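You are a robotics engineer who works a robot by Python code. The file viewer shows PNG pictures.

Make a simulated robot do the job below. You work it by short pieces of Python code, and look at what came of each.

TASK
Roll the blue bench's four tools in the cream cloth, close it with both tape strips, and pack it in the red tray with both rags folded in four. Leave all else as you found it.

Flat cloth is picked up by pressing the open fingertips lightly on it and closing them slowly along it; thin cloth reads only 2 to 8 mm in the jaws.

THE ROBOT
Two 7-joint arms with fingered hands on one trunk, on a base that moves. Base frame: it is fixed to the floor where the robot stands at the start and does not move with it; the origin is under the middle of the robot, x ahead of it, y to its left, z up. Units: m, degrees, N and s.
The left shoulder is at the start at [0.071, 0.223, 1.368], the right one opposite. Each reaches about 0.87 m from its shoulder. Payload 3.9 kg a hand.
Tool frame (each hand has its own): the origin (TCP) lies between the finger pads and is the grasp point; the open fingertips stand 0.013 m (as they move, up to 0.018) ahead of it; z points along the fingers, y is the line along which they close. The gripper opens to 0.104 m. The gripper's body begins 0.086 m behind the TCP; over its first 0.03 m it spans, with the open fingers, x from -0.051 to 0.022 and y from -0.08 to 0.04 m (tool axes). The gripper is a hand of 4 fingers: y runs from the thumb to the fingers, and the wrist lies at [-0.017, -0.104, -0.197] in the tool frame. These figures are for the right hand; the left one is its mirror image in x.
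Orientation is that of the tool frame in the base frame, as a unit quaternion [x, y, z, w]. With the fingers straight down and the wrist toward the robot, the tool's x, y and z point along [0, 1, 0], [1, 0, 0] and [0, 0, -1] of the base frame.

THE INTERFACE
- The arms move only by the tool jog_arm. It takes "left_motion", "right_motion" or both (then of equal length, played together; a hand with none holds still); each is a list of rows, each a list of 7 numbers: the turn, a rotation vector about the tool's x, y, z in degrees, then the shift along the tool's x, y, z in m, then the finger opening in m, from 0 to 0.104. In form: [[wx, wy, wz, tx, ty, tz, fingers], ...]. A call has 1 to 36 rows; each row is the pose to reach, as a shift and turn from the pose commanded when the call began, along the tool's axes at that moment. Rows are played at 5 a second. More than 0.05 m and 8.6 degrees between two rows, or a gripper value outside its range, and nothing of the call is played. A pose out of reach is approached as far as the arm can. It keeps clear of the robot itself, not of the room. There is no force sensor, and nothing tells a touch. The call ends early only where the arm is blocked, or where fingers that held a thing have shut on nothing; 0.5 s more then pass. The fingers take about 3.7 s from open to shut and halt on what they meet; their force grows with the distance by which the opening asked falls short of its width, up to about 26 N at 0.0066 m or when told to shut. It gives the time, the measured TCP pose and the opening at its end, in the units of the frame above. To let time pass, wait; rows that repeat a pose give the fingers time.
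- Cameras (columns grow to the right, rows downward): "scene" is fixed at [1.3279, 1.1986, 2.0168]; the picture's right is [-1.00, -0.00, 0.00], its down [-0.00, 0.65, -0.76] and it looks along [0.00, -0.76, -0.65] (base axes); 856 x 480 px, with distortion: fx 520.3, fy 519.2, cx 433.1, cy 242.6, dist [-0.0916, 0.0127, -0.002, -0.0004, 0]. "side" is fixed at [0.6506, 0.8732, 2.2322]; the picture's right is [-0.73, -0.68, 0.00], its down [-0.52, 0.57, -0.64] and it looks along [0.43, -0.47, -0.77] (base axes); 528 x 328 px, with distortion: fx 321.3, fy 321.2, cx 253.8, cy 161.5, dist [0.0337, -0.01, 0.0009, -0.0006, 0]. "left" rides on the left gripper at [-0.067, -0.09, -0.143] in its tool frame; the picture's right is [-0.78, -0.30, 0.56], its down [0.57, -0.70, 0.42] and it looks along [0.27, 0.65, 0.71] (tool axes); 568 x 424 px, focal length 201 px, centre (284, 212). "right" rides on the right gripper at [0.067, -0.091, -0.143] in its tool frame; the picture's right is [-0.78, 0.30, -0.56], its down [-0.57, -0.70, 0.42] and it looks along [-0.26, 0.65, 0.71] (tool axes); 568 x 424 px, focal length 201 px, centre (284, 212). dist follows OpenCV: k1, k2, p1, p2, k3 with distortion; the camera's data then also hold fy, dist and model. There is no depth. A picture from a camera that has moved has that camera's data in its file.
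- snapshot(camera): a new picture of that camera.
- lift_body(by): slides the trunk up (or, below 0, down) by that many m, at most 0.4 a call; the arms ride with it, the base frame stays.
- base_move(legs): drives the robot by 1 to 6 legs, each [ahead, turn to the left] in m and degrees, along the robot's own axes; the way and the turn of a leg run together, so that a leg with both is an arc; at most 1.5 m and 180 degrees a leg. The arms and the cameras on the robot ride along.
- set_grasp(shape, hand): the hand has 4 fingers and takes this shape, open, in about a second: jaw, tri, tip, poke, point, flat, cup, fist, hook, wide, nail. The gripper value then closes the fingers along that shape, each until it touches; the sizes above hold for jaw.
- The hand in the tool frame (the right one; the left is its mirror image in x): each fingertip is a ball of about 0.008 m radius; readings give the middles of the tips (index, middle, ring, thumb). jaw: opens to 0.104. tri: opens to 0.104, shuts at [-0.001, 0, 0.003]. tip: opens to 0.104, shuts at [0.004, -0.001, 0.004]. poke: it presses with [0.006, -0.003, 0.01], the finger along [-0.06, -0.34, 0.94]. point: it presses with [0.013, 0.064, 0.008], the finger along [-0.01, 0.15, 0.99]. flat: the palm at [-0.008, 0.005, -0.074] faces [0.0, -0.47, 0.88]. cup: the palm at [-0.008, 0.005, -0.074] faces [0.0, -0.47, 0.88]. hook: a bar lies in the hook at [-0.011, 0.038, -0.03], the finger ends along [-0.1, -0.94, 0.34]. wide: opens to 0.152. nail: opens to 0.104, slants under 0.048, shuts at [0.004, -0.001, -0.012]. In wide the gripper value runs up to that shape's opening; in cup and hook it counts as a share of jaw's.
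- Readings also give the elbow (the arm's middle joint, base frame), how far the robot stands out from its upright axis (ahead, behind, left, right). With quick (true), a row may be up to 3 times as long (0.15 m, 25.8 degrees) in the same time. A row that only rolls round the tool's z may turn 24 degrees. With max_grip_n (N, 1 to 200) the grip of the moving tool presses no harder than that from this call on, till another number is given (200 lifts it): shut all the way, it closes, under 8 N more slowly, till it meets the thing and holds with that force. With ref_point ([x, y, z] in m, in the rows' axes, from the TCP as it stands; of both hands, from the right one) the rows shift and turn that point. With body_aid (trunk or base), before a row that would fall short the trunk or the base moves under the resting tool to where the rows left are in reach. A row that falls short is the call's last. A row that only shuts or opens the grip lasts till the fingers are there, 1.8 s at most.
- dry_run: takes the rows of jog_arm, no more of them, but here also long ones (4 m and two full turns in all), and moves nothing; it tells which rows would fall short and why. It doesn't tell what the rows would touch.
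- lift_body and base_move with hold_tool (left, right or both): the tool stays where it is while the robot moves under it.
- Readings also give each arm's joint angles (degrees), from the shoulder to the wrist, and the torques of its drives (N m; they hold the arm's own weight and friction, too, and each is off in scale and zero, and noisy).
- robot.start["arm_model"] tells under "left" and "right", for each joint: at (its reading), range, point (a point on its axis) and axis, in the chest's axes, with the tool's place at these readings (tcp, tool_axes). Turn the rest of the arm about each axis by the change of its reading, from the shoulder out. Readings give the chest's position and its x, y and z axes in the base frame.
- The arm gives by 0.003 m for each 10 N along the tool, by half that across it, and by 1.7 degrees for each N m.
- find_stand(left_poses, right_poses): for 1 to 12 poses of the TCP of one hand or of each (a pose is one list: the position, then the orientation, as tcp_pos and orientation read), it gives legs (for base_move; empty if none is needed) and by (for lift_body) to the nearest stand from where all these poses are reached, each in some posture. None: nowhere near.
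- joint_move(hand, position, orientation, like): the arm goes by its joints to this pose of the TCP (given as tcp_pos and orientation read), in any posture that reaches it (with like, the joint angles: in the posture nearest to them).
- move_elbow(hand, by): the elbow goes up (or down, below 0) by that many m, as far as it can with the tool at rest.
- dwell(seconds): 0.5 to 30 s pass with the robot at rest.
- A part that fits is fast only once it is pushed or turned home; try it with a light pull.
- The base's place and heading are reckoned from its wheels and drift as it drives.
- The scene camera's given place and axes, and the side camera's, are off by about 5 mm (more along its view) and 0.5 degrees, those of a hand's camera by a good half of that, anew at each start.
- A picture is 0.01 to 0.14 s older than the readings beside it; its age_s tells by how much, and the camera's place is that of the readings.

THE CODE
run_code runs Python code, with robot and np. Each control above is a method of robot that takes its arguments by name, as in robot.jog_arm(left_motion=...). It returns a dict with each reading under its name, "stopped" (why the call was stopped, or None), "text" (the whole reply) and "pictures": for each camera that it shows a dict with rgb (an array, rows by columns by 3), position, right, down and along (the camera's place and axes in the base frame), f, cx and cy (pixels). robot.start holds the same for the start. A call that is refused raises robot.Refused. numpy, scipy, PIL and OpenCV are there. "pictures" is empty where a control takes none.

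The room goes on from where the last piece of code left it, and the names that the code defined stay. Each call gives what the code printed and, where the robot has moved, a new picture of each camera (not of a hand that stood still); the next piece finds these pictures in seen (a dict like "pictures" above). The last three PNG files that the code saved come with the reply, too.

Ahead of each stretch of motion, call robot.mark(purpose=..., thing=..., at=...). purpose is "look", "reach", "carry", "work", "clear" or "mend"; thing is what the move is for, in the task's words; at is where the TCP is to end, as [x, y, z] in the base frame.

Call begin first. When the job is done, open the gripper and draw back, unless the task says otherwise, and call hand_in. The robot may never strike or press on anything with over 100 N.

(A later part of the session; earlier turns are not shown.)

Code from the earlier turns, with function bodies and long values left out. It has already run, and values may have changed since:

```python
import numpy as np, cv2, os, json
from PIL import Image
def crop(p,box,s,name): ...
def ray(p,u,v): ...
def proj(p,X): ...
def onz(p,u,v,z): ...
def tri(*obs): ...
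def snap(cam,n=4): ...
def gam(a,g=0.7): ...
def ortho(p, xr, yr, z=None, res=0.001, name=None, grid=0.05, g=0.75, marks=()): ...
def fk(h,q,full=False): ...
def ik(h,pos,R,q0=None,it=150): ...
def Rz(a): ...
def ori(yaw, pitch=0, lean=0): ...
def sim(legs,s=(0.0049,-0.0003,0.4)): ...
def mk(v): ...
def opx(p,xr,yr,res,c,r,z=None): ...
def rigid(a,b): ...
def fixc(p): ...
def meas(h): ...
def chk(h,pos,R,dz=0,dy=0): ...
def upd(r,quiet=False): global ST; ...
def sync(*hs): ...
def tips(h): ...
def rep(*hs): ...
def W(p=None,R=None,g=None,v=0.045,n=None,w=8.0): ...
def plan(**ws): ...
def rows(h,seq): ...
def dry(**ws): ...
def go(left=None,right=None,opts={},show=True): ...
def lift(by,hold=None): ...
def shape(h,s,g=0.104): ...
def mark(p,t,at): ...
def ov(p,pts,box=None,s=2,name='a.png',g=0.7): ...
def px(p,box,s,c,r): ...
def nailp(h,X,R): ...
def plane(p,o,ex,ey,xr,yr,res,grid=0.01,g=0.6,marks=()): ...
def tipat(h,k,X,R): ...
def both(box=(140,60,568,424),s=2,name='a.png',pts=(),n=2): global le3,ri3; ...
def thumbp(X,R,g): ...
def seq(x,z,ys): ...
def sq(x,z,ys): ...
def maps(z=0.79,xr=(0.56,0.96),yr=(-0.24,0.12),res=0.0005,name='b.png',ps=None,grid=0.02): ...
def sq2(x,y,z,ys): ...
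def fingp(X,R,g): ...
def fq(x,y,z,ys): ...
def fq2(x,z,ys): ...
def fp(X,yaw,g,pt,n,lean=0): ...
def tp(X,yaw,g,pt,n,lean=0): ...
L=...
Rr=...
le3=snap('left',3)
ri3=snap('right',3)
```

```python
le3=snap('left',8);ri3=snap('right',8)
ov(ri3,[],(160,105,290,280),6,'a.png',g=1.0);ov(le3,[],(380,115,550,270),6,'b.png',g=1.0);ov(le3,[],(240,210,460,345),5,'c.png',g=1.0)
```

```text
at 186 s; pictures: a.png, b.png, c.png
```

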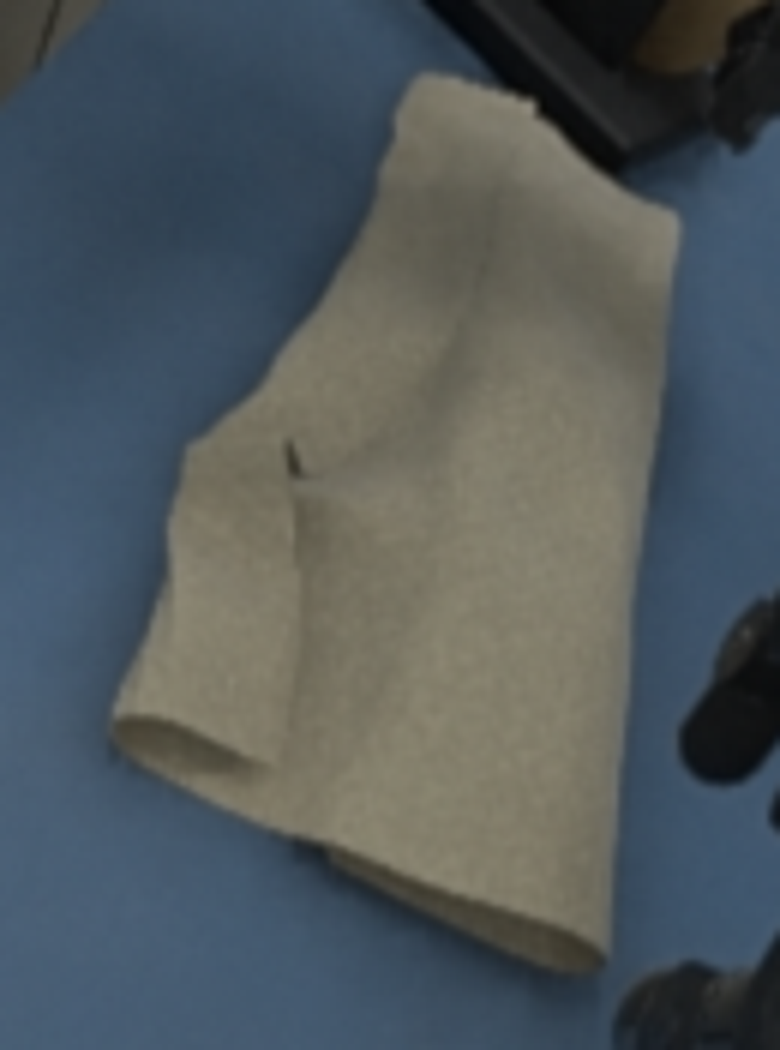

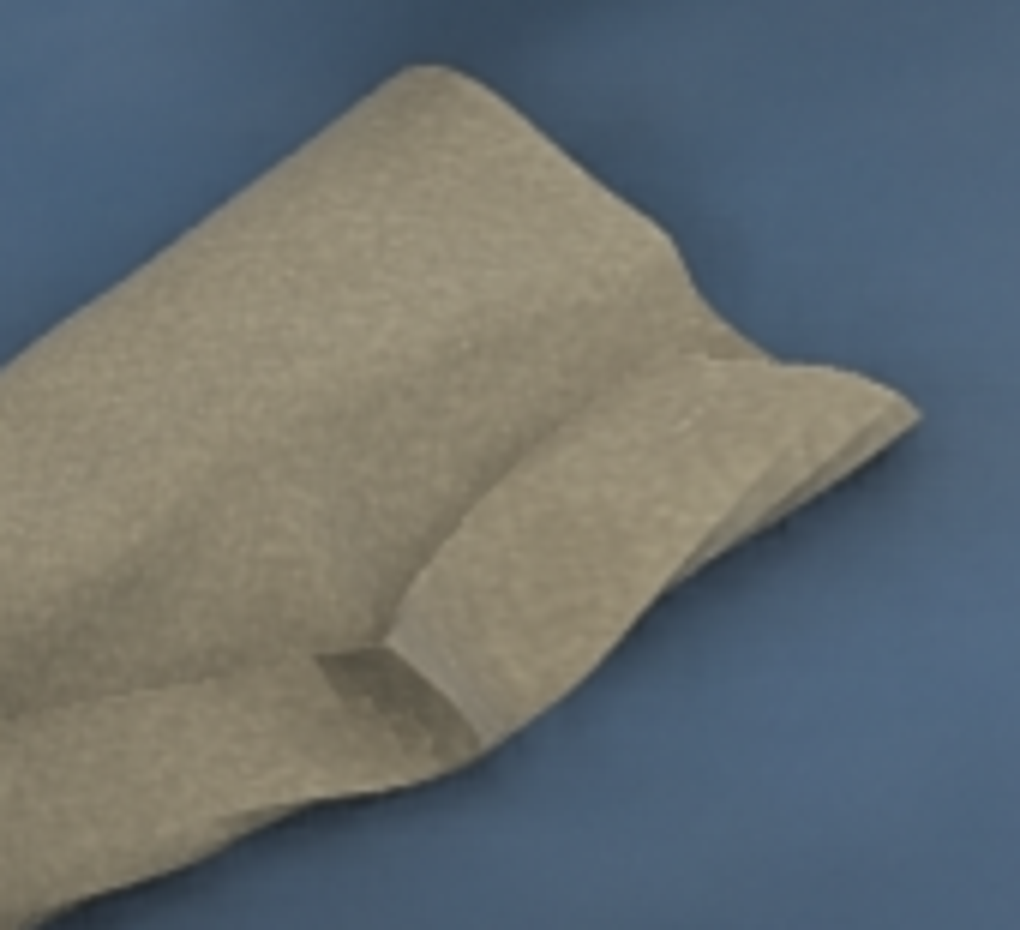

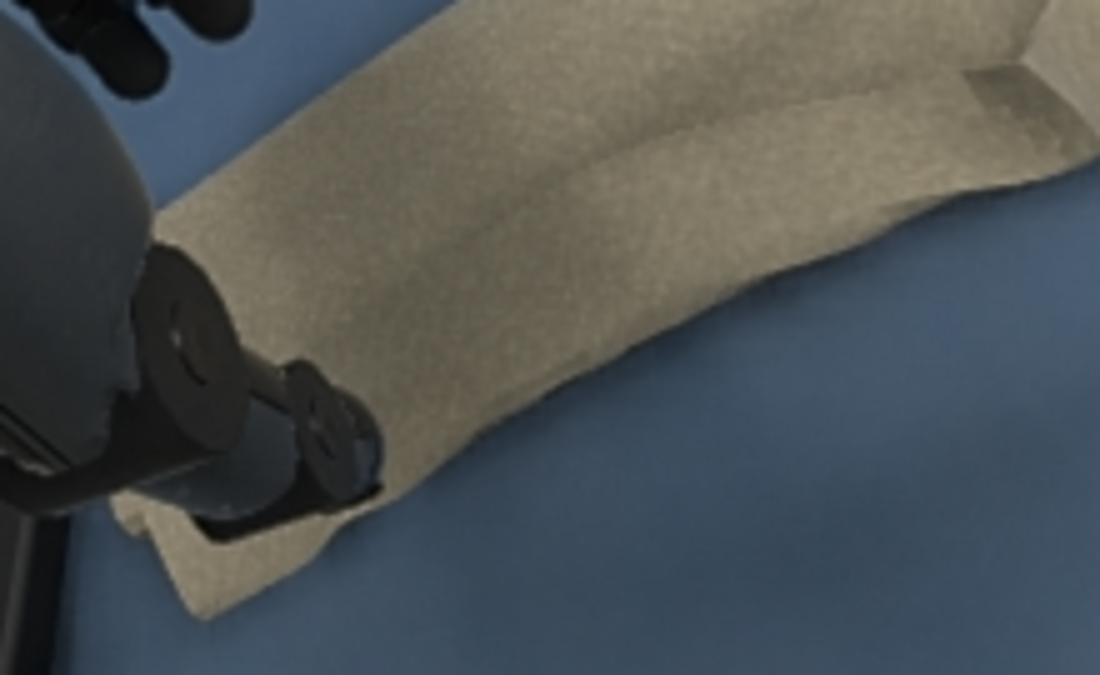

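```python
for h in('left','right'):
    print(h,[j['range'] for j in robot.start['arm_model'][h]['joints']] if 'joints' in robot.start['arm_model'][h] else robot.start['arm_model'][h].keys())
for h,x in(('left',0.83),('right',0.665)):
    for y,z,pt in((0.01,0.795,25),(0.02,0.86,0),(-0.03,0.83,-20),(-0.05,0.80,-30),(-0.05,0.80,-45),(-0.05,0.80,-60)):
        print(h,y,z,pt,chk(h,(x,y,z),ori(-90,pt)))
```

```text
left dict_keys(['at', 'range', 'point', 'axis', 'slides', 'tcp', 'tool_axes'])
right dict_keys(['at', 'range', 'point', 'axis', 'slides', 'tcp', 'tool_axes'])
left 0.01 0.795 25 (array([ 12.,  26., -79.,  97., -48., -70.,  98.]), 0.0, array([1.16, 0.3 , 1.  ]))
left 0.02 0.86 0 (array([ 15.,  23., -67., 116., -13., -87.,  71.]), 0.0, array([1.15, 0.28, 1.  ]))
left -0.03 0.83 -20 (array([ 24.,  14., -55.,  99.,  13., -90.,  59.]), 0.0, array([1.11, 0.23, 1.01]))
left -0.05 0.8 -30 (array([ 30.,  10., -51.,  84.,  24., -90.,  54.]), 0.0, array([1.08, 0.2 , 1.02]))
left -0.05 0.8 -45 (array([ 38.,   4., -46.,  69.,  36., -96.,  48.]), 0.0, array([1.05, 0.17, 1.04]))
left -0.05 0.8 -60 (array([ 50.,  -4., -42.,  41.,  48., -98.,  39.]), 0.0, array([1.  , 0.13, 1.09]))
right 0.01 0.795 25 (array([-44., -17., -17., 116.,  -9., -16., -12.]), 0.0, array([0.72, 0.51, 1.04]))
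right 0.02 0.86 0 (array([-23.,  24., -29., 132., -11., -69.,  37.]), 0.0, array([0.51, 0.44, 1.01]))
right -0.03 0.83 -20 (array([  5.,  40., -35., 117.,  22., -84.,  48.]), 0.0, array([0.45, 0.29, 1.03]))
right -0.05 0.8 -30 (array([ 16.,  39., -39., 103.,  35., -85.,  46.]), 0.0, array([0.46, 0.24, 1.04]))
right -0.05 0.8 -45 (array([ 27.,  39., -44.,  91.,  52., -91.,  44.]), 0.0, array([0.47, 0.18, 1.06]))
right -0.05 0.8 -60 (array([ 37.,  34., -48.,  73.,  65., -98.,  39.]), 0.0, array([0.51, 0.14, 1.08]))
at 186 s; pictures: none, as the robot has not moved
```

```python
print(robot.start['arm_model']['left']['range']);print(robot.start['arm_model']['right']['range'])
XL,XR=0.828,0.668
def path(x):
    return [W((x,0.012,0.835),ori(-90,16),0.04),W((x,0.012,0.797),ori(-90,22),0.03),W((x,0.025,0.86),ori(-90,5),0.0),W((x,-0.02,0.835),ori(-90,-15)),W((x,-0.05,0.80),ori(-90,-28))]
dry(left=path(0.833),right=path(0.667))
```

```text
[[-66.0, 170.0], [-23.0, 147.0], [-147.0, 147.0], [2.0, 144.0], [-164.0, 164.0], [-115.0, 115.0], [-172.0, 172.0]]
[[-66.0, 170.0], [-23.0, 147.0], [-147.0, 147.0], [2.0, 144.0], [-164.0, 164.0], [-115.0, 115.0], [-172.0, 172.0]]
dry 19 rows: every row is in reach
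left fingertips at the last pose, as now bent (base frame): [[0.822, -0.086, 0.777], [0.844, -0.086, 0.776], [0.866, -0.088, 0.779], [0.834, -0.011, 0.818]]
right fingertips at the last pose, as now bent (base frame): [[0.677, -0.068, 0.787], [0.657, -0.068, 0.787], [0.637, -0.07, 0.79], [0.668, -0.028, 0.809]]
at 186 s; pictures: scene, side
```

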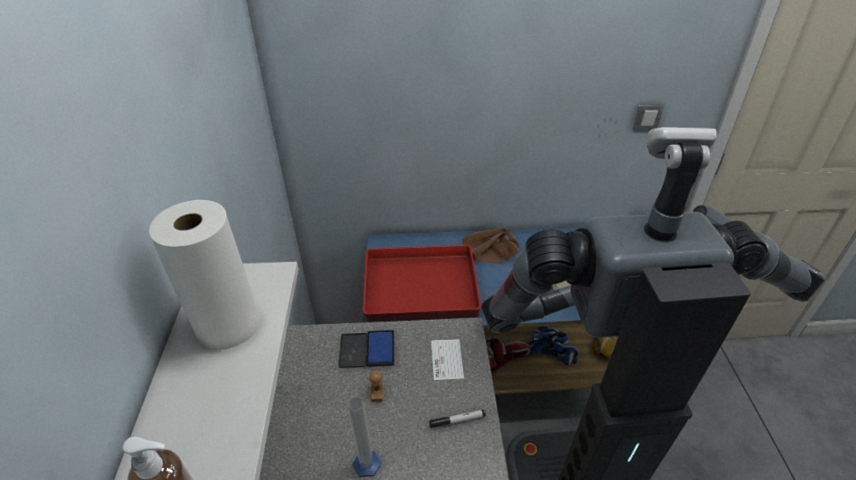

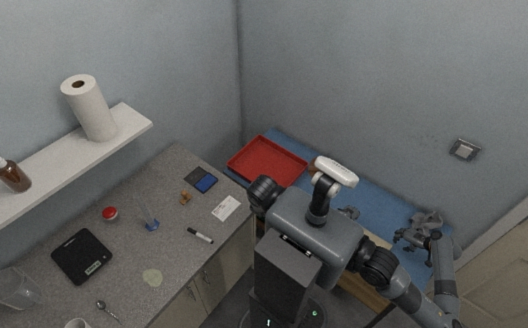

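```python
XL,XR=0.833,0.667
mark('reach','cream cloth roll',(0.75,0.012,0.81))
go(left=[W((0.82,0.02,0.85),ori(-90,12),0.05),tp((XL,0.038,0.803),-90,0.04,18,3)],
   right=[W((0.645,0.005,0.85),ori(-80,14),0.04),tp((XR,0.038,0.803),-90,0.04,18,3)])
both((200,100,568,424),2.2,'a.png',pts=list(tips('left'))+list(tips('right')),n=3)
maps(0.797,(0.56,0.94),(-0.09,0.10),res=0.0005,name='b.png')
```

```text
left joints allow a turn about the tool's z of: [200.0, -30.0]|right joints allow a turn about the tool's z of: [0.0, -300.0]
left p [0.8331 0.0118 0.815 ] err mm [ 0.1 -0.5  0.5] deg [ 0.1 -0.  -0.1] gap 0.0407 
   q [13.1, 27.5, -76.8, 105.0, -37.4, -73.0, 89.5] tq [6.04, -1.77, 4.18, 7.18, -1.28, 0.01, 0.03] elb [1.169, 0.298, 1.0019] 
   tips [[0.824, -0.0158, 0.8197], [0.8436, -0.0162, 0.8199], [0.8651, -0.0158, 0.8226], [0.8343, 0.0388, 0.8039]]
right p [0.6672 0.0119 0.8151] err mm [ 0.2 -0.4  0.6] deg [-0.1  0.1 -0. ] gap 0.0396 
   q [-38.6, 2.7, -23.9, 118.7, -32.1, -30.4, 28.6] tq [1.16, -0.68, -0.84, 8.69, -0.86, 0.82, 0.0] elb [0.6192, 0.5118, 1.019] 
   tips [[0.6768, -0.0149, 0.8206], [0.6561, -0.0165, 0.8203], [0.6351, -0.0149, 0.824], [0.6675, 0.0387, 0.8032]]
chest [0.8339, 0.4282, 1.2628] t 189.8
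at 190 s; pictures: scene, right, left, side, a.png, b.png
```

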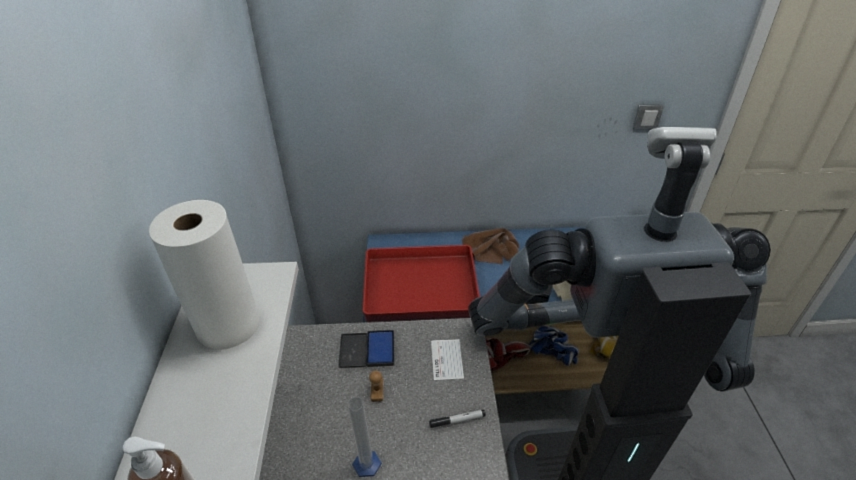

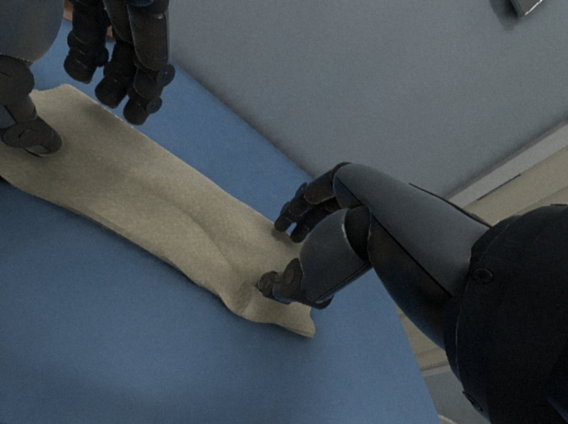

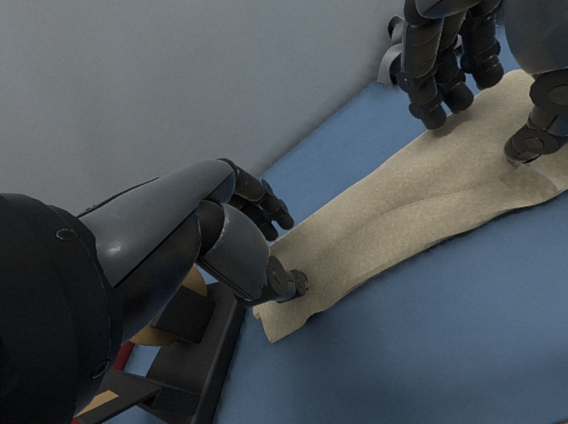

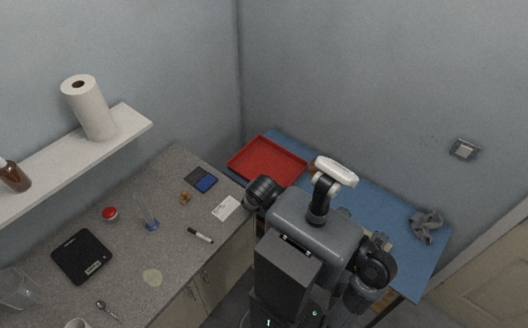

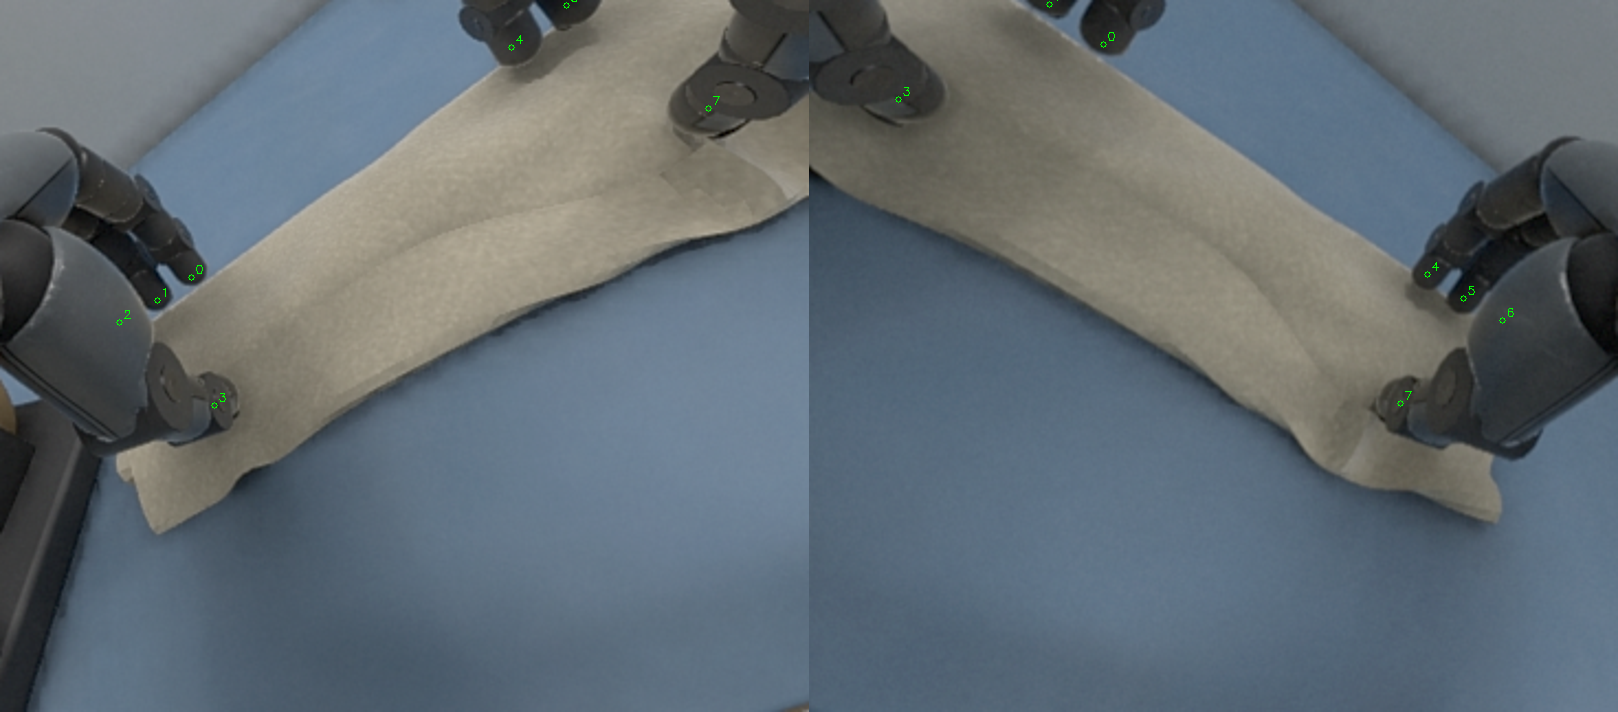

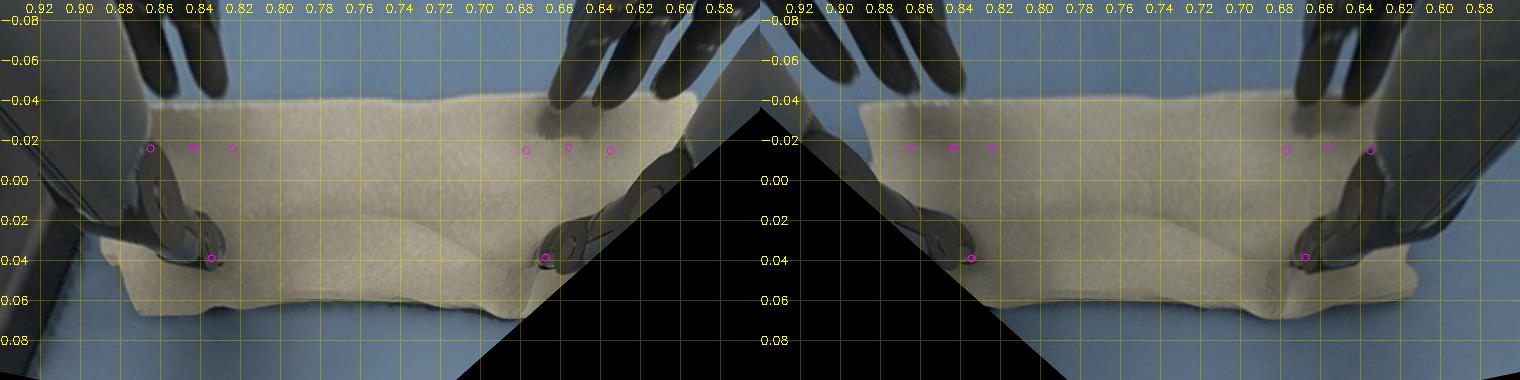

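```python
le3=snap('left',10);ri3=snap('right',10)
from scipy.ndimage import gaussian_filter,uniform_filter
def sweep(pa,pb,xr,yr,zs,res=0.001,win=(5,15),hp=2.5):
    xs=np.arange(xr[1],xr[0],-res);ys=np.arange(yr[0],yr[1],res);X,Y=np.meshgrid(xs,ys);C=[]
    G=[p['rgb'].astype(np.float32).mean(2) for p in(pa,pb)]
    for z in zs:
        I=[]
        for p,g in zip((pa,pb),G):
            uv=proj(p,np.stack([X,Y,np.full_like(X,z)],-1)).astype(np.float32)
            im=np.log(cv2.remap(g,uv[...,0],uv[...,1],cv2.INTER_CUBIC).clip(1));im=im-gaussian_filter(im,hp);I.append(im)
        a,b=I;f=lambda m:gaussian_filter(m,(win[0]/2,win[1]/2))
        C.append(f(a*b)/np.sqrt(f(a*a)*f(b*b)+1e-12))
    return xs,ys,np.array(C)
zs=np.arange(0.772,0.825,0.001)
xs,ys,C=sweep(le3,ri3,(0.68,0.82),(-0.06,0.08),zs)
out=[]
for x in(0.80,0.775,0.75,0.725,0.70):
    i=np.argmin(abs(xs-x));m=C[::-1,:,i];out.append(np.clip(m,0,1)*255)
    print(x,[(round(ys[j],3),round(zs[C[:,j,i].argmax()],3),round(float(C[:,j,i].max()),1)) for j in range(15,130,8)])
Image.fromarray(cv2.resize(np.vstack(out).astype(np.uint8),None,fx=5,fy=4,interpolation=cv2.INTER_NEAREST)).save('a.png')
```

```text
0.8 [(np.float64(-0.045), np.float64(0.79), 0.5), (np.float64(-0.037), np.float64(0.804), 0.5), (np.float64(-0.029), np.float64(0.809), 0.6), (np.float64(-0.021), np.float64(0.807), 0.6), (np.float64(-0.013), np.float64(0.813), 0.6), (np.float64(-0.005), np.float64(0.819), 0.6), (np.float64(0.003), np.float64(0.824), 0.7), (np.float64(0.011), np.float64(0.811), 0.5), (np.float64(0.019), np.float64(0.812), 0.5), (np.float64(0.027), np.float64(0.813), 0.7), (np.float64(0.035), np.float64(0.81), 0.6), (np.float64(0.043), np.float64(0.779), 0.7), (np.float64(0.051), np.float64(0.79), 0.8), (np.float64(0.059), np.float64(0.799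), 0.9), (np.float64(0.067), np.float64(0.805), 0.9)]
0.775 [(np.float64(-0.045), np.float64(0.79), 0.5), (np.float64(-0.037), np.float64(0.796), 0.6), (np.float64(-0.029), np.float64(0.802), 0.6), (np.float64(-0.021), np.float64(0.807), 0.7), (np.float64(-0.013), np.float64(0.821), 0.7), (np.float64(-0.005), np.float64(0.819), 0.7), (np.float64(0.003), np.float64(0.824), 0.8), (np.float64(0.011), np.float64(0.813), 0.4), (np.float64(0.019), np.float64(0.814), 0.7), (np.float64(0.027), np.float64(0.81), 0.7), (np.float64(0.035), np.float64(0.772), 0.7), (np.float64(0.043), np.float64(0.774), 0.9), (np.float64(0.051), np.float64(0.778), 0.9), (np.float64(0.059), np.float64(0.802), 0.9), (np.float64(0.067), np.float64(0.805), 0.9)]
0.75 [(np.float64(-0.045), np.float64(0.791), 0.7), (np.float64(-0.037), np.float64(0.796), 0.7), (np.float64(-0.029), np.float64(0.802), 0.7), (np.float64(-0.021), np.float64(0.807), 0.7), (np.float64(-0.013), np.float64(0.813), 0.7), (np.float64(-0.005), np.float64(0.818), 0.7), (np.float64(0.003), np.float64(0.824), 0.6), (np.float64(0.011), np.float64(0.791), 0.7), (np.float64(0.019), np.float64(0.814), 0.8), (np.float64(0.027), np.float64(0.811), 0.8), (np.float64(0.035), np.float64(0.806), 0.8), (np.float64(0.043), np.float64(0.772), 0.9), (np.float64(0.051), np.float64(0.779), 0.9), (np.float64(0.059), np.float64(0.792), 0.9), (np.float64(0.067), np.float64(0.803), 0.9)]
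0.725 [(np.float64(-0.045), np.float64(0.79), 0.5), (np.float64(-0.037), np.float64(0.796), 0.5), (np.float64(-0.029), np.float64(0.801), 0.6), (np.float64(-0.021), np.float64(0.816), 0.6), (np.float64(-0.013), np.float64(0.821), 0.7), (np.float64(-0.005), np.float64(0.824), 0.8), (np.float64(0.003), np.float64(0.824), 0.8), (np.float64(0.011), np.float64(0.816), 0.7), (np.float64(0.019), np.float64(0.814), 0.8), (np.float64(0.027), np.float64(0.804), 0.8), (np.float64(0.035), np.float64(0.803), 0.8), (np.float64(0.043), np.float64(0.802), 0.8), (np.float64(0.051), np.float64(0.789), 0.9), (np.float64(0.059), np.float64(0.795), 1.0), (np.float64(0.067), np.float64(0.798), 0.9)]
0.7 [(np.float64(-0.045), np.float64(0.801), 0.4), (np.float64(-0.037), np.float64(0.799), 0.5), (np.float64(-0.029), np.float64(0.804), 0.6), (np.float64(-0.021), np.float64(0.809), 0.7), (np.float64(-0.013), np.float64(0.824), 0.9), (np.float64(-0.005), np.float64(0.821), 0.7), (np.float64(0.003), np.float64(0.812), 0.6), (np.float64(0.011), np.float64(0.814), 0.7), (np.float64(0.019), np.float64(0.812), 0.8), (np.float64(0.027), np.float64(0.804), 0.8), (np.float64(0.035), np.float64(0.797), 0.8), (np.float64(0.043), np.float64(0.795), 0.8), (np.float64(0.051), np.float64(0.786), 0.8), (np.float64(0.059), np.float64(0.795), 1.0), (np.float64(0.067), np.float64(0.795), 0.9)]
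at 190 s; pictures: a.png
```

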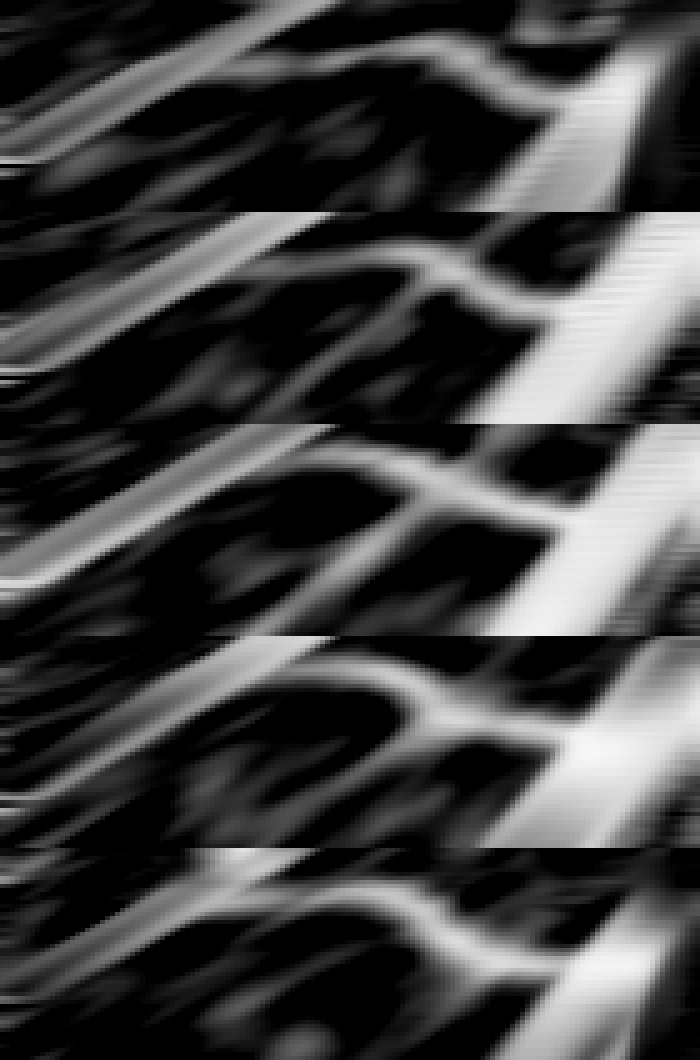

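```python
mark('work','cream cloth tail',(0.75,0.065,0.806))
def wipe(x,zc):
    return [tp((x,0.040,0.7965),-90,0.055,28,2),tp((x,0.050,zc+0.002),-90,0.055,28,2),tp((x,0.062,zc+0.0005),-90,0.055,26,2),tp((x,0.096,zc-0.0005),-90,0.055,24,5)]
go(left=wipe(XL,0.7868),right=wipe(XR,0.7882))
both((200,100,568,424),2.2,'a.png',n=3)
maps(0.785,(0.56,0.94),(-0.07,0.135),res=0.0005,name='b.png')
```

```text
left joints allow a turn about the tool's z of: [160.0, -30.0]|right joints allow a turn about the tool's z of: [30.0, -290.0]
left p [0.8333 0.0644 0.8051] err mm [ 0.3 -0.4  1.6] deg [-0.2  0.1 -0.1] gap 0.0547 
   q [8.2, 29.4, -83.1, 104.0, -51.9, -75.0, 98.3] tq [3.3, -1.46, 2.76, 6.65, -0.87, -0.14, -0.02] elb [1.177, 0.3279, 1.0] 
   tips [[0.8235, 0.0308, 0.8165], [0.8437, 0.0302, 0.8166], [0.8658, 0.0328, 0.8183], [0.8334, 0.0954, 0.7877]]
right p [0.6677 0.0646 0.8069] err mm [ 0.7 -0.2  2. ] deg [-0.2 -0.1  0.2] gap 0.054 
   q [-46.3, 16.7, -25.1, 114.6, -72.6, -18.6, 79.7] tq [-4.05, 0.98, -0.1, 6.26, -0.41, 0.09, -0.01] elb [0.5558, 0.55, 1.056] 
   tips [[0.6773, 0.031, 0.8177], [0.6574, 0.0309, 0.818], [0.6341, 0.0326, 0.8214], [0.6669, 0.0951, 0.7902]]
chest [0.834, 0.4285, 1.2634] t 193.1
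at 193 s; pictures: scene, right, left, side, a.png, b.png
```

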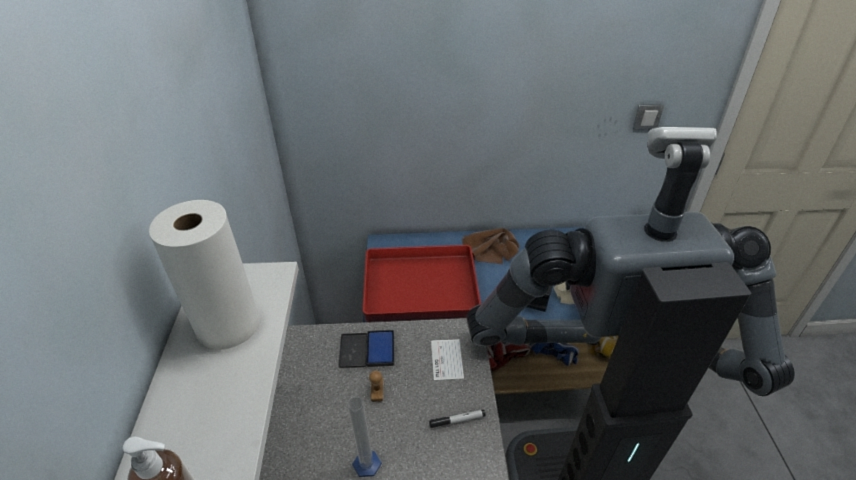

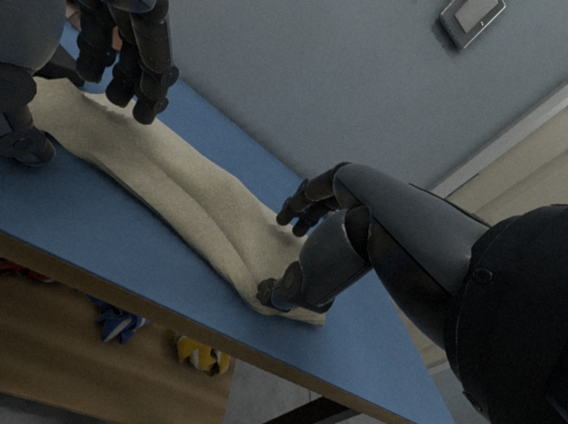

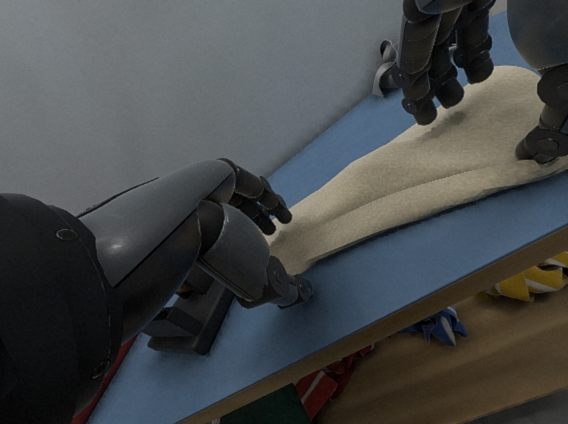

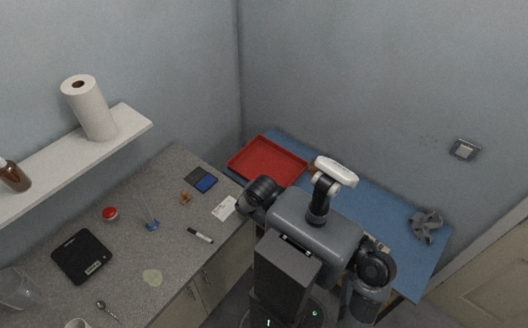

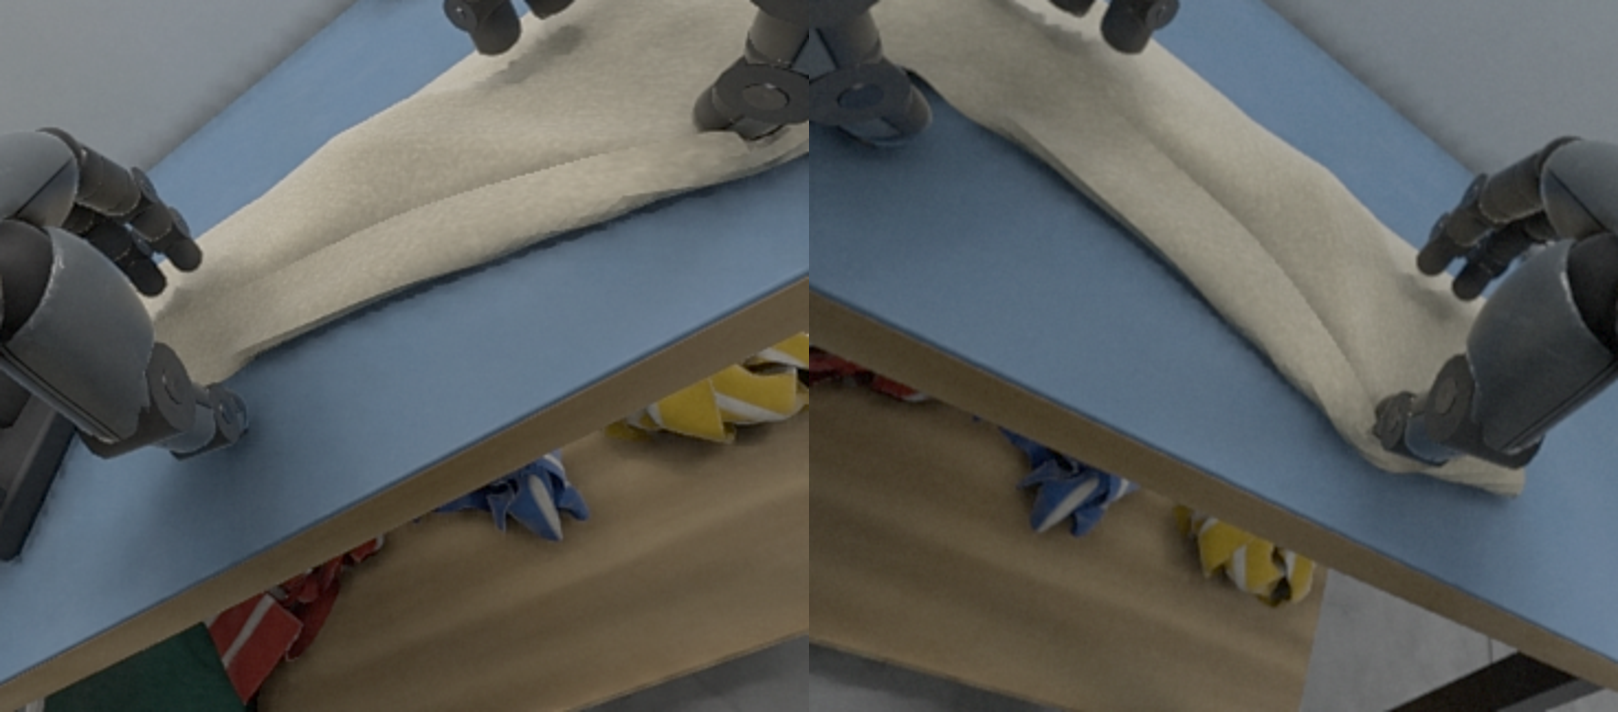

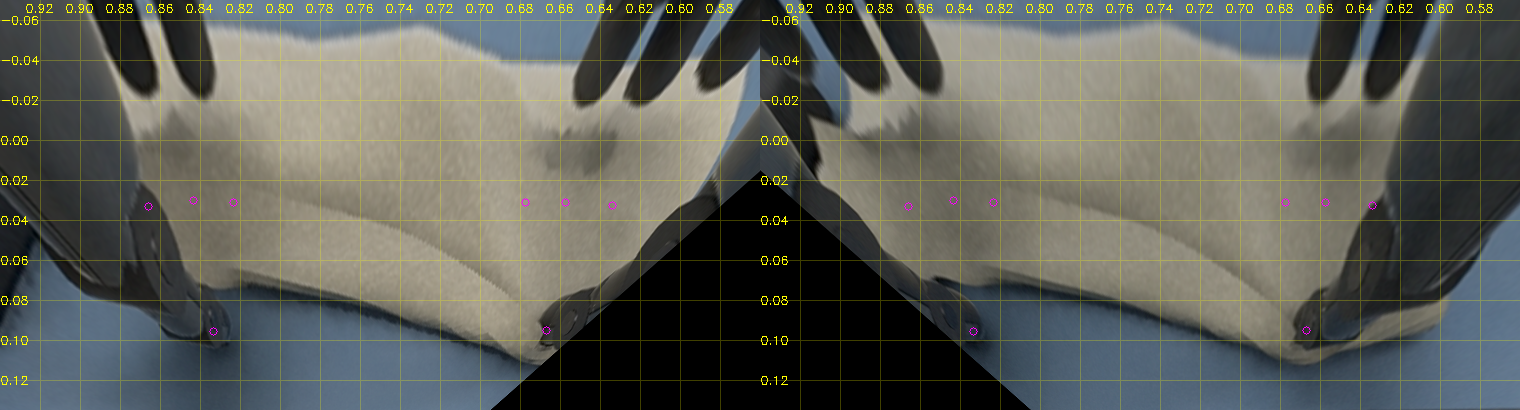

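```python
le3=snap('left',10);ri3=snap('right',10)
def prof(pa,pb,xr,yr,xl,zs=np.arange(0.772,0.835,0.001),name='b.png',sc=6):
    xs,ys,C=sweep(pa,pb,xr,yr,zs);out=[]
    for x in xl:
        i=np.argmin(abs(xs-x));m=(np.clip(C[::-1,:,i],0,1)*255).astype(np.uint8)
        m=cv2.cvtColor(cv2.resize(m,None,fx=sc,fy=sc/2,interpolation=cv2.INTER_LINEAR),cv2.COLOR_GRAY2RGB)
        for z in np.arange(0.78,zs[-1],0.01):
            r=int((zs[-1]-z+0.0005)*1000*sc/2);cv2.line(m,(0,r),(m.shape[1],r),(120,120,0),1);cv2.putText(m,'%.2f'%z,(0,r),0,0.35,(255,255,0),1)
        for y in np.arange(np.ceil(yr[0]/0.02)*0.02,yr[1],0.02):
            c=int((y-yr[0]+0.0005)*1000*sc);cv2.line(m,(c,0),(c,m.shape[0]),(120,120,0),1);cv2.putText(m,'%.2f'%y,(c,m.shape[0]-3),0,0.35,(255,255,0),1)
        cv2.putText(m,'x=%.3f'%x,(40,12),0,0.45,(255,0,0),1);out.append(m)
    Image.fromarray(np.vstack(out)).save(name)
prof(le3,ri3,(0.66,0.84),(-0.05,0.12),(0.81,0.78,0.75,0.72,0.69))
Image.fromarray(np.hstack([ov(le3,[],(250,40,568,300),2.6,None,g=1.0),ov(ri3,[],(10,60,340,330),2.504,None,g=1.0)[:676]])).save('a.png')
```

```text
at 193 s; pictures: b.png, a.png
```

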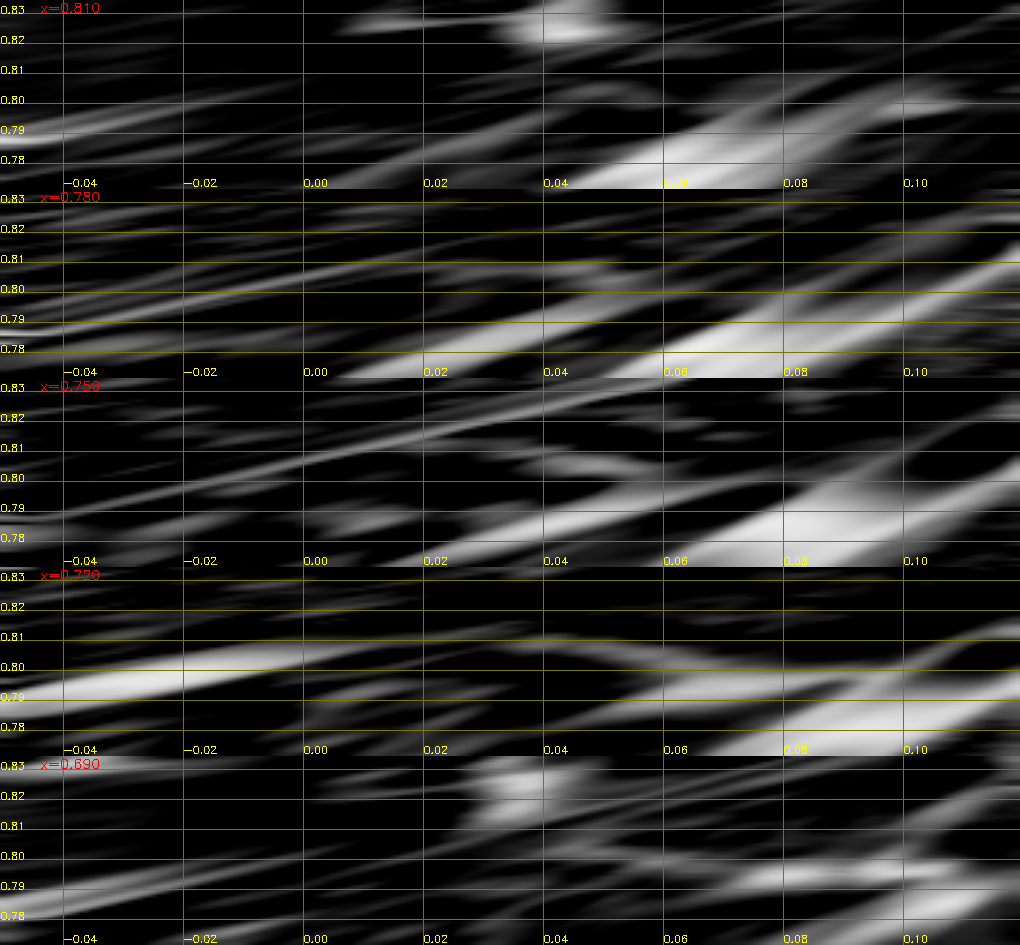

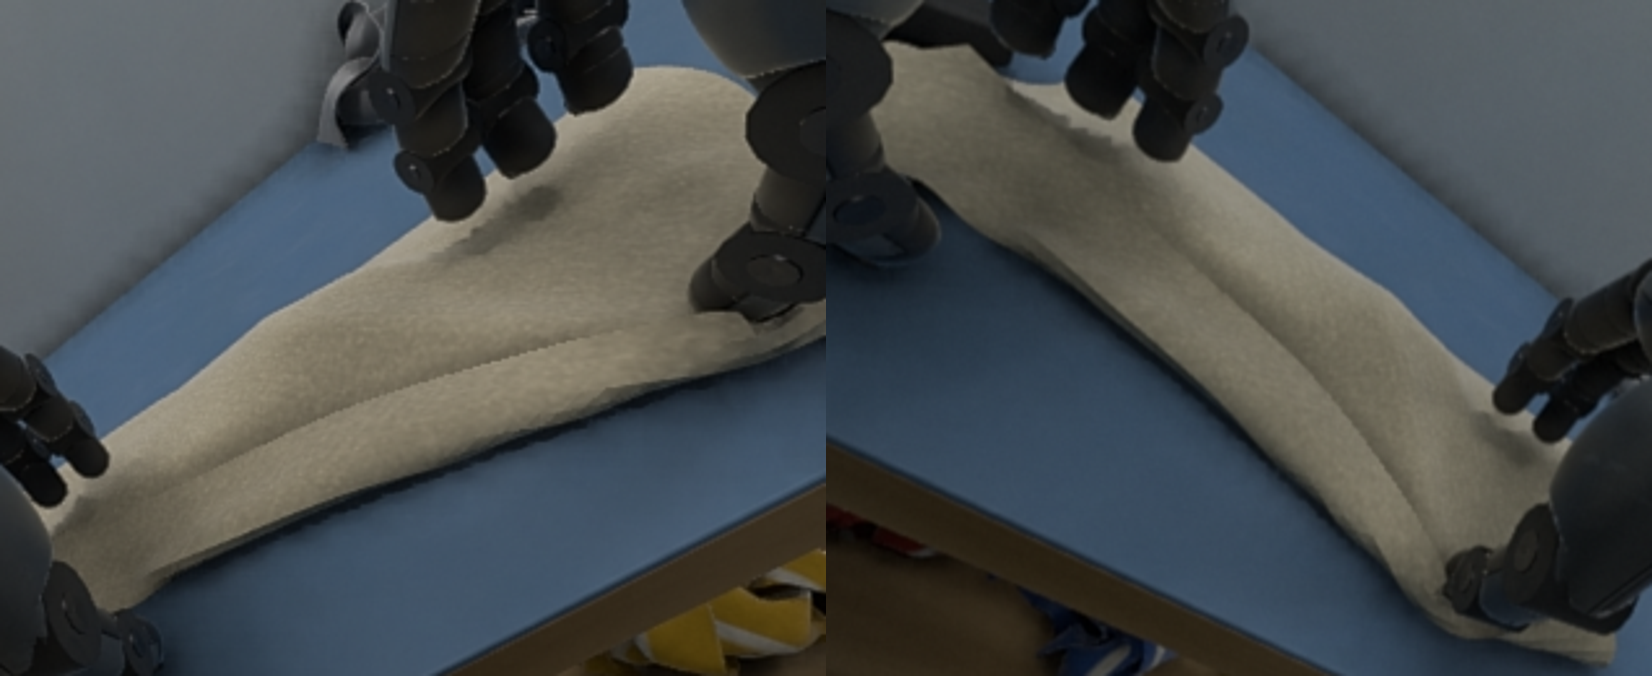

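```python
mark('reach','cream cloth roll',(0.75,0.03,0.797))
XL,XR=0.836,0.671
go(left=[tp((XL,0.09,0.808),-90,0.052,22,2),tp((XL,0.055,0.808),-90,0.047,17,2),tp((XL,0.053,0.7895),-90,0.047,17,4)],
   right=[tp((XR,0.094,0.809),-90,0.052,22,2),tp((XR,0.07,0.808),-90,0.047,16,2),tp((XR,0.068,0.790),-90,0.047,15,4)])
both((200,60,568,384),2.2,'a.png',n=3)
```

```text
left joints allow a turn about the tool's z of: [200.0, -30.0]|right joints allow a turn about the tool's z of: [20.0, -290.0]
left p [0.8365 0.0237 0.8019] err mm [ 0.5 -0.1  0.3] deg [-0.1 -0.1 -0.1] gap 0.0475 
   q [11.6, 27.9, -77.5, 104.1, -38.5, -72.3, 90.6] tq [5.43, -2.28, 3.81, 7.3, -1.43, 0.1, 0.09] elb [1.1708, 0.3058, 1.002] 
   tips [[0.827, -0.0079, 0.8073], [0.847, -0.0068, 0.8082], [0.869, -0.0067, 0.8103], [0.837, 0.0533, 0.7891]]
right p [0.6716 0.038  0.8016] err mm [ 0.6 -0.3  0.5] deg [-0.2 -0.1  0.1] gap 0.0468 
   q [-34.4, 24.6, -32.4, 118.2, -41.4, -37.4, 58.9] tq [0.6, 0.83, 1.24, 8.17, -1.08, 0.57, 0.07] elb [0.5133, 0.4967, 1.0318] 
   tips [[0.6816, 0.0065, 0.8059], [0.6607, 0.0069, 0.8061], [0.6397, 0.0079, 0.8089], [0.6718, 0.0671, 0.7901]]
chest [0.834, 0.4285, 1.2632] t 195.1
at 195 s; pictures: scene, right, left, side, a.png
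```

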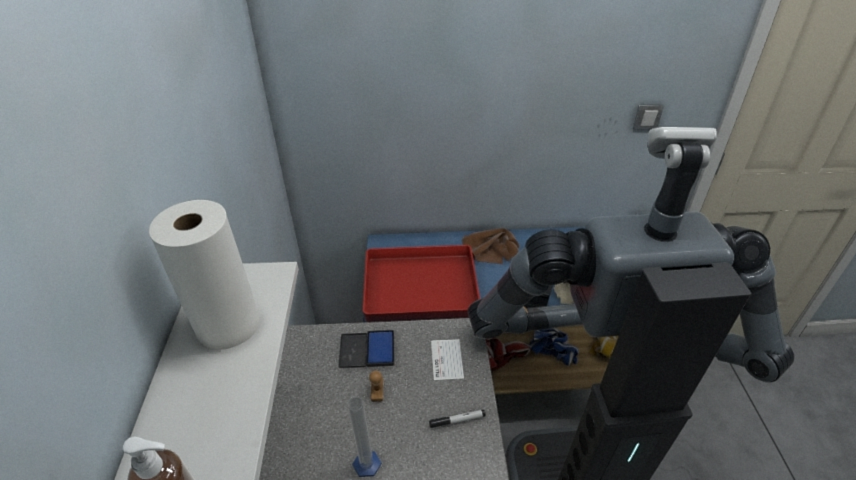

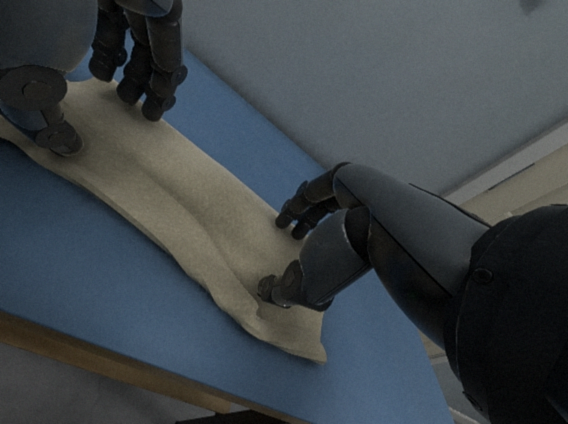

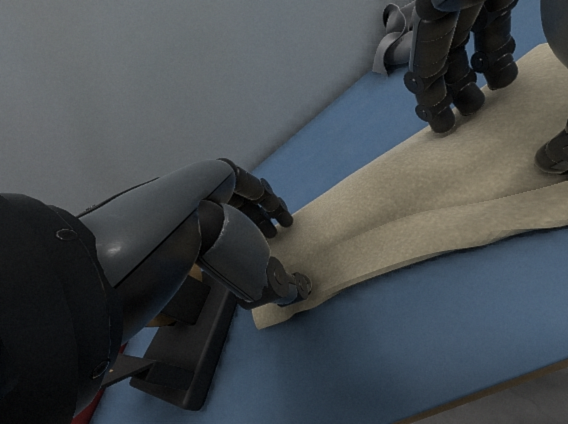

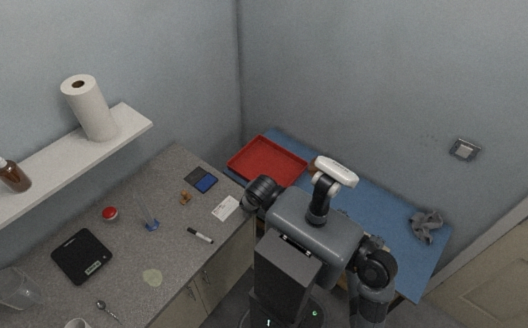

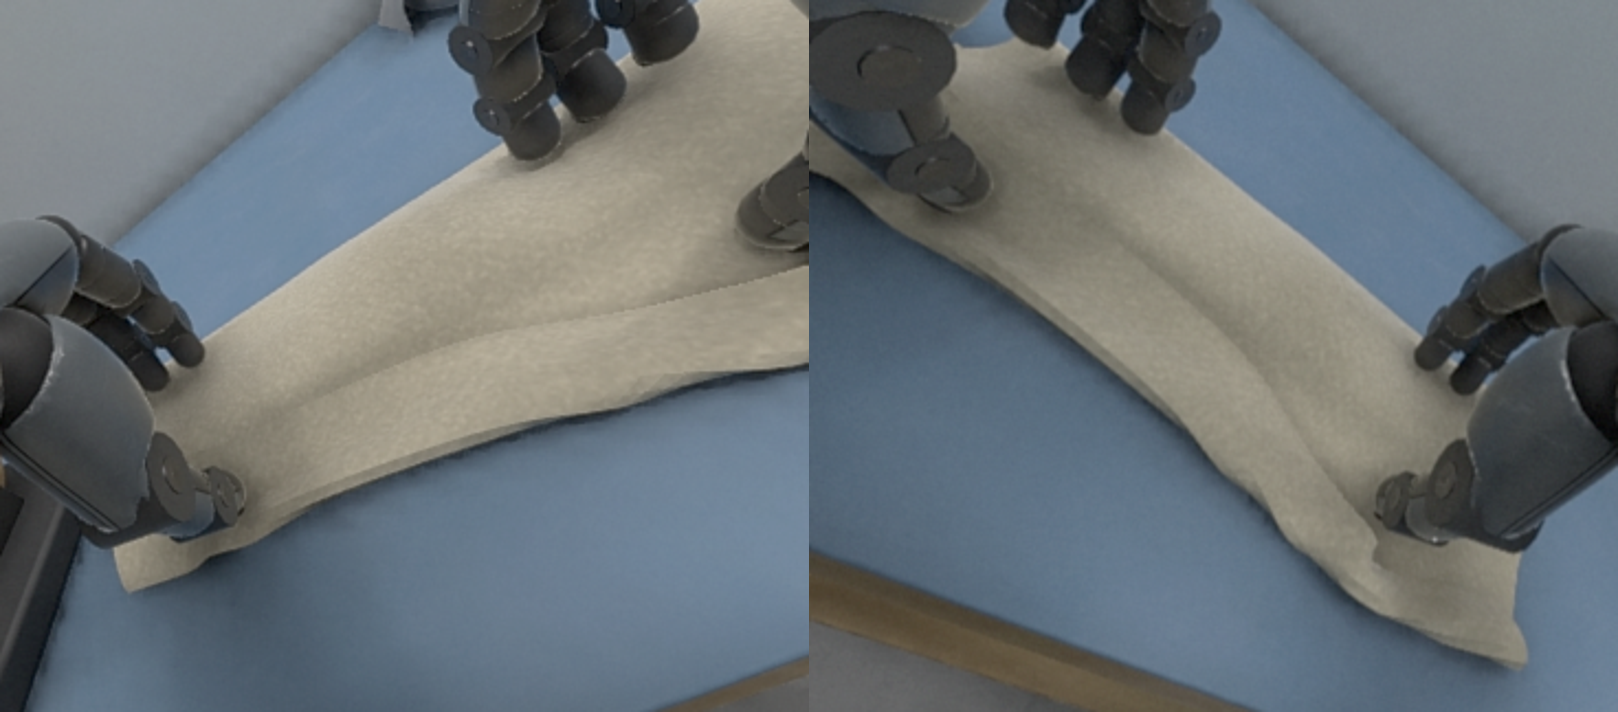

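```python
go(left=[tp((XL,0.051,0.7885),-90,0.044,9,3)],right=[tp((XR,0.065,0.789),-90,0.044,8,3)],opts=dict(max_grip_n=15))
both((200,60,568,384),2.2,'a.png',n=3)
```

```text
left joints allow a turn about the tool's z of: [220.0, -30.0]|right joints allow a turn about the tool's z of: [20.0, -90.0]
left p [0.8362 0.022  0.7968] err mm [0.2 0.2 0.6] deg [-0.4  0.1 -0. ] gap 0.0446 
   q [12.4, 26.7, -74.6, 105.6, -28.0, -73.3, 84.3] tq [5.33, -1.76, 3.22, 6.07, -0.86, 0.14, 0.08] elb [1.166, 0.3, 1.001] 
   tips [[0.8262, -0.0089, 0.797], [0.8473, -0.0081, 0.7988], [0.8685, -0.0081, 0.8005], [0.8366, 0.0516, 0.7894]]
right p [0.6717 0.036  0.7972] err mm [0.7 0.3 1.1] deg [-0.1 -0.1  0. ] gap 0.0328 
   q [-29.2, 27.4, -34.1, 120.5, -28.5, -47.6, 52.2] tq [0.84, 1.36, 1.52, 7.09, -0.84, 0.26, 0.01] elb [0.4982, 0.471, 1.0249] 
   tips [[0.6806, 0.0117, 0.7968], [0.661, 0.0122, 0.7964], [0.6404, 0.017, 0.7987], [0.6717, 0.0592, 0.7909]]
chest [0.8341, 0.429, 1.2633] t 196.9
at 197 s; pictures: scene, right, left, side, a.png
```

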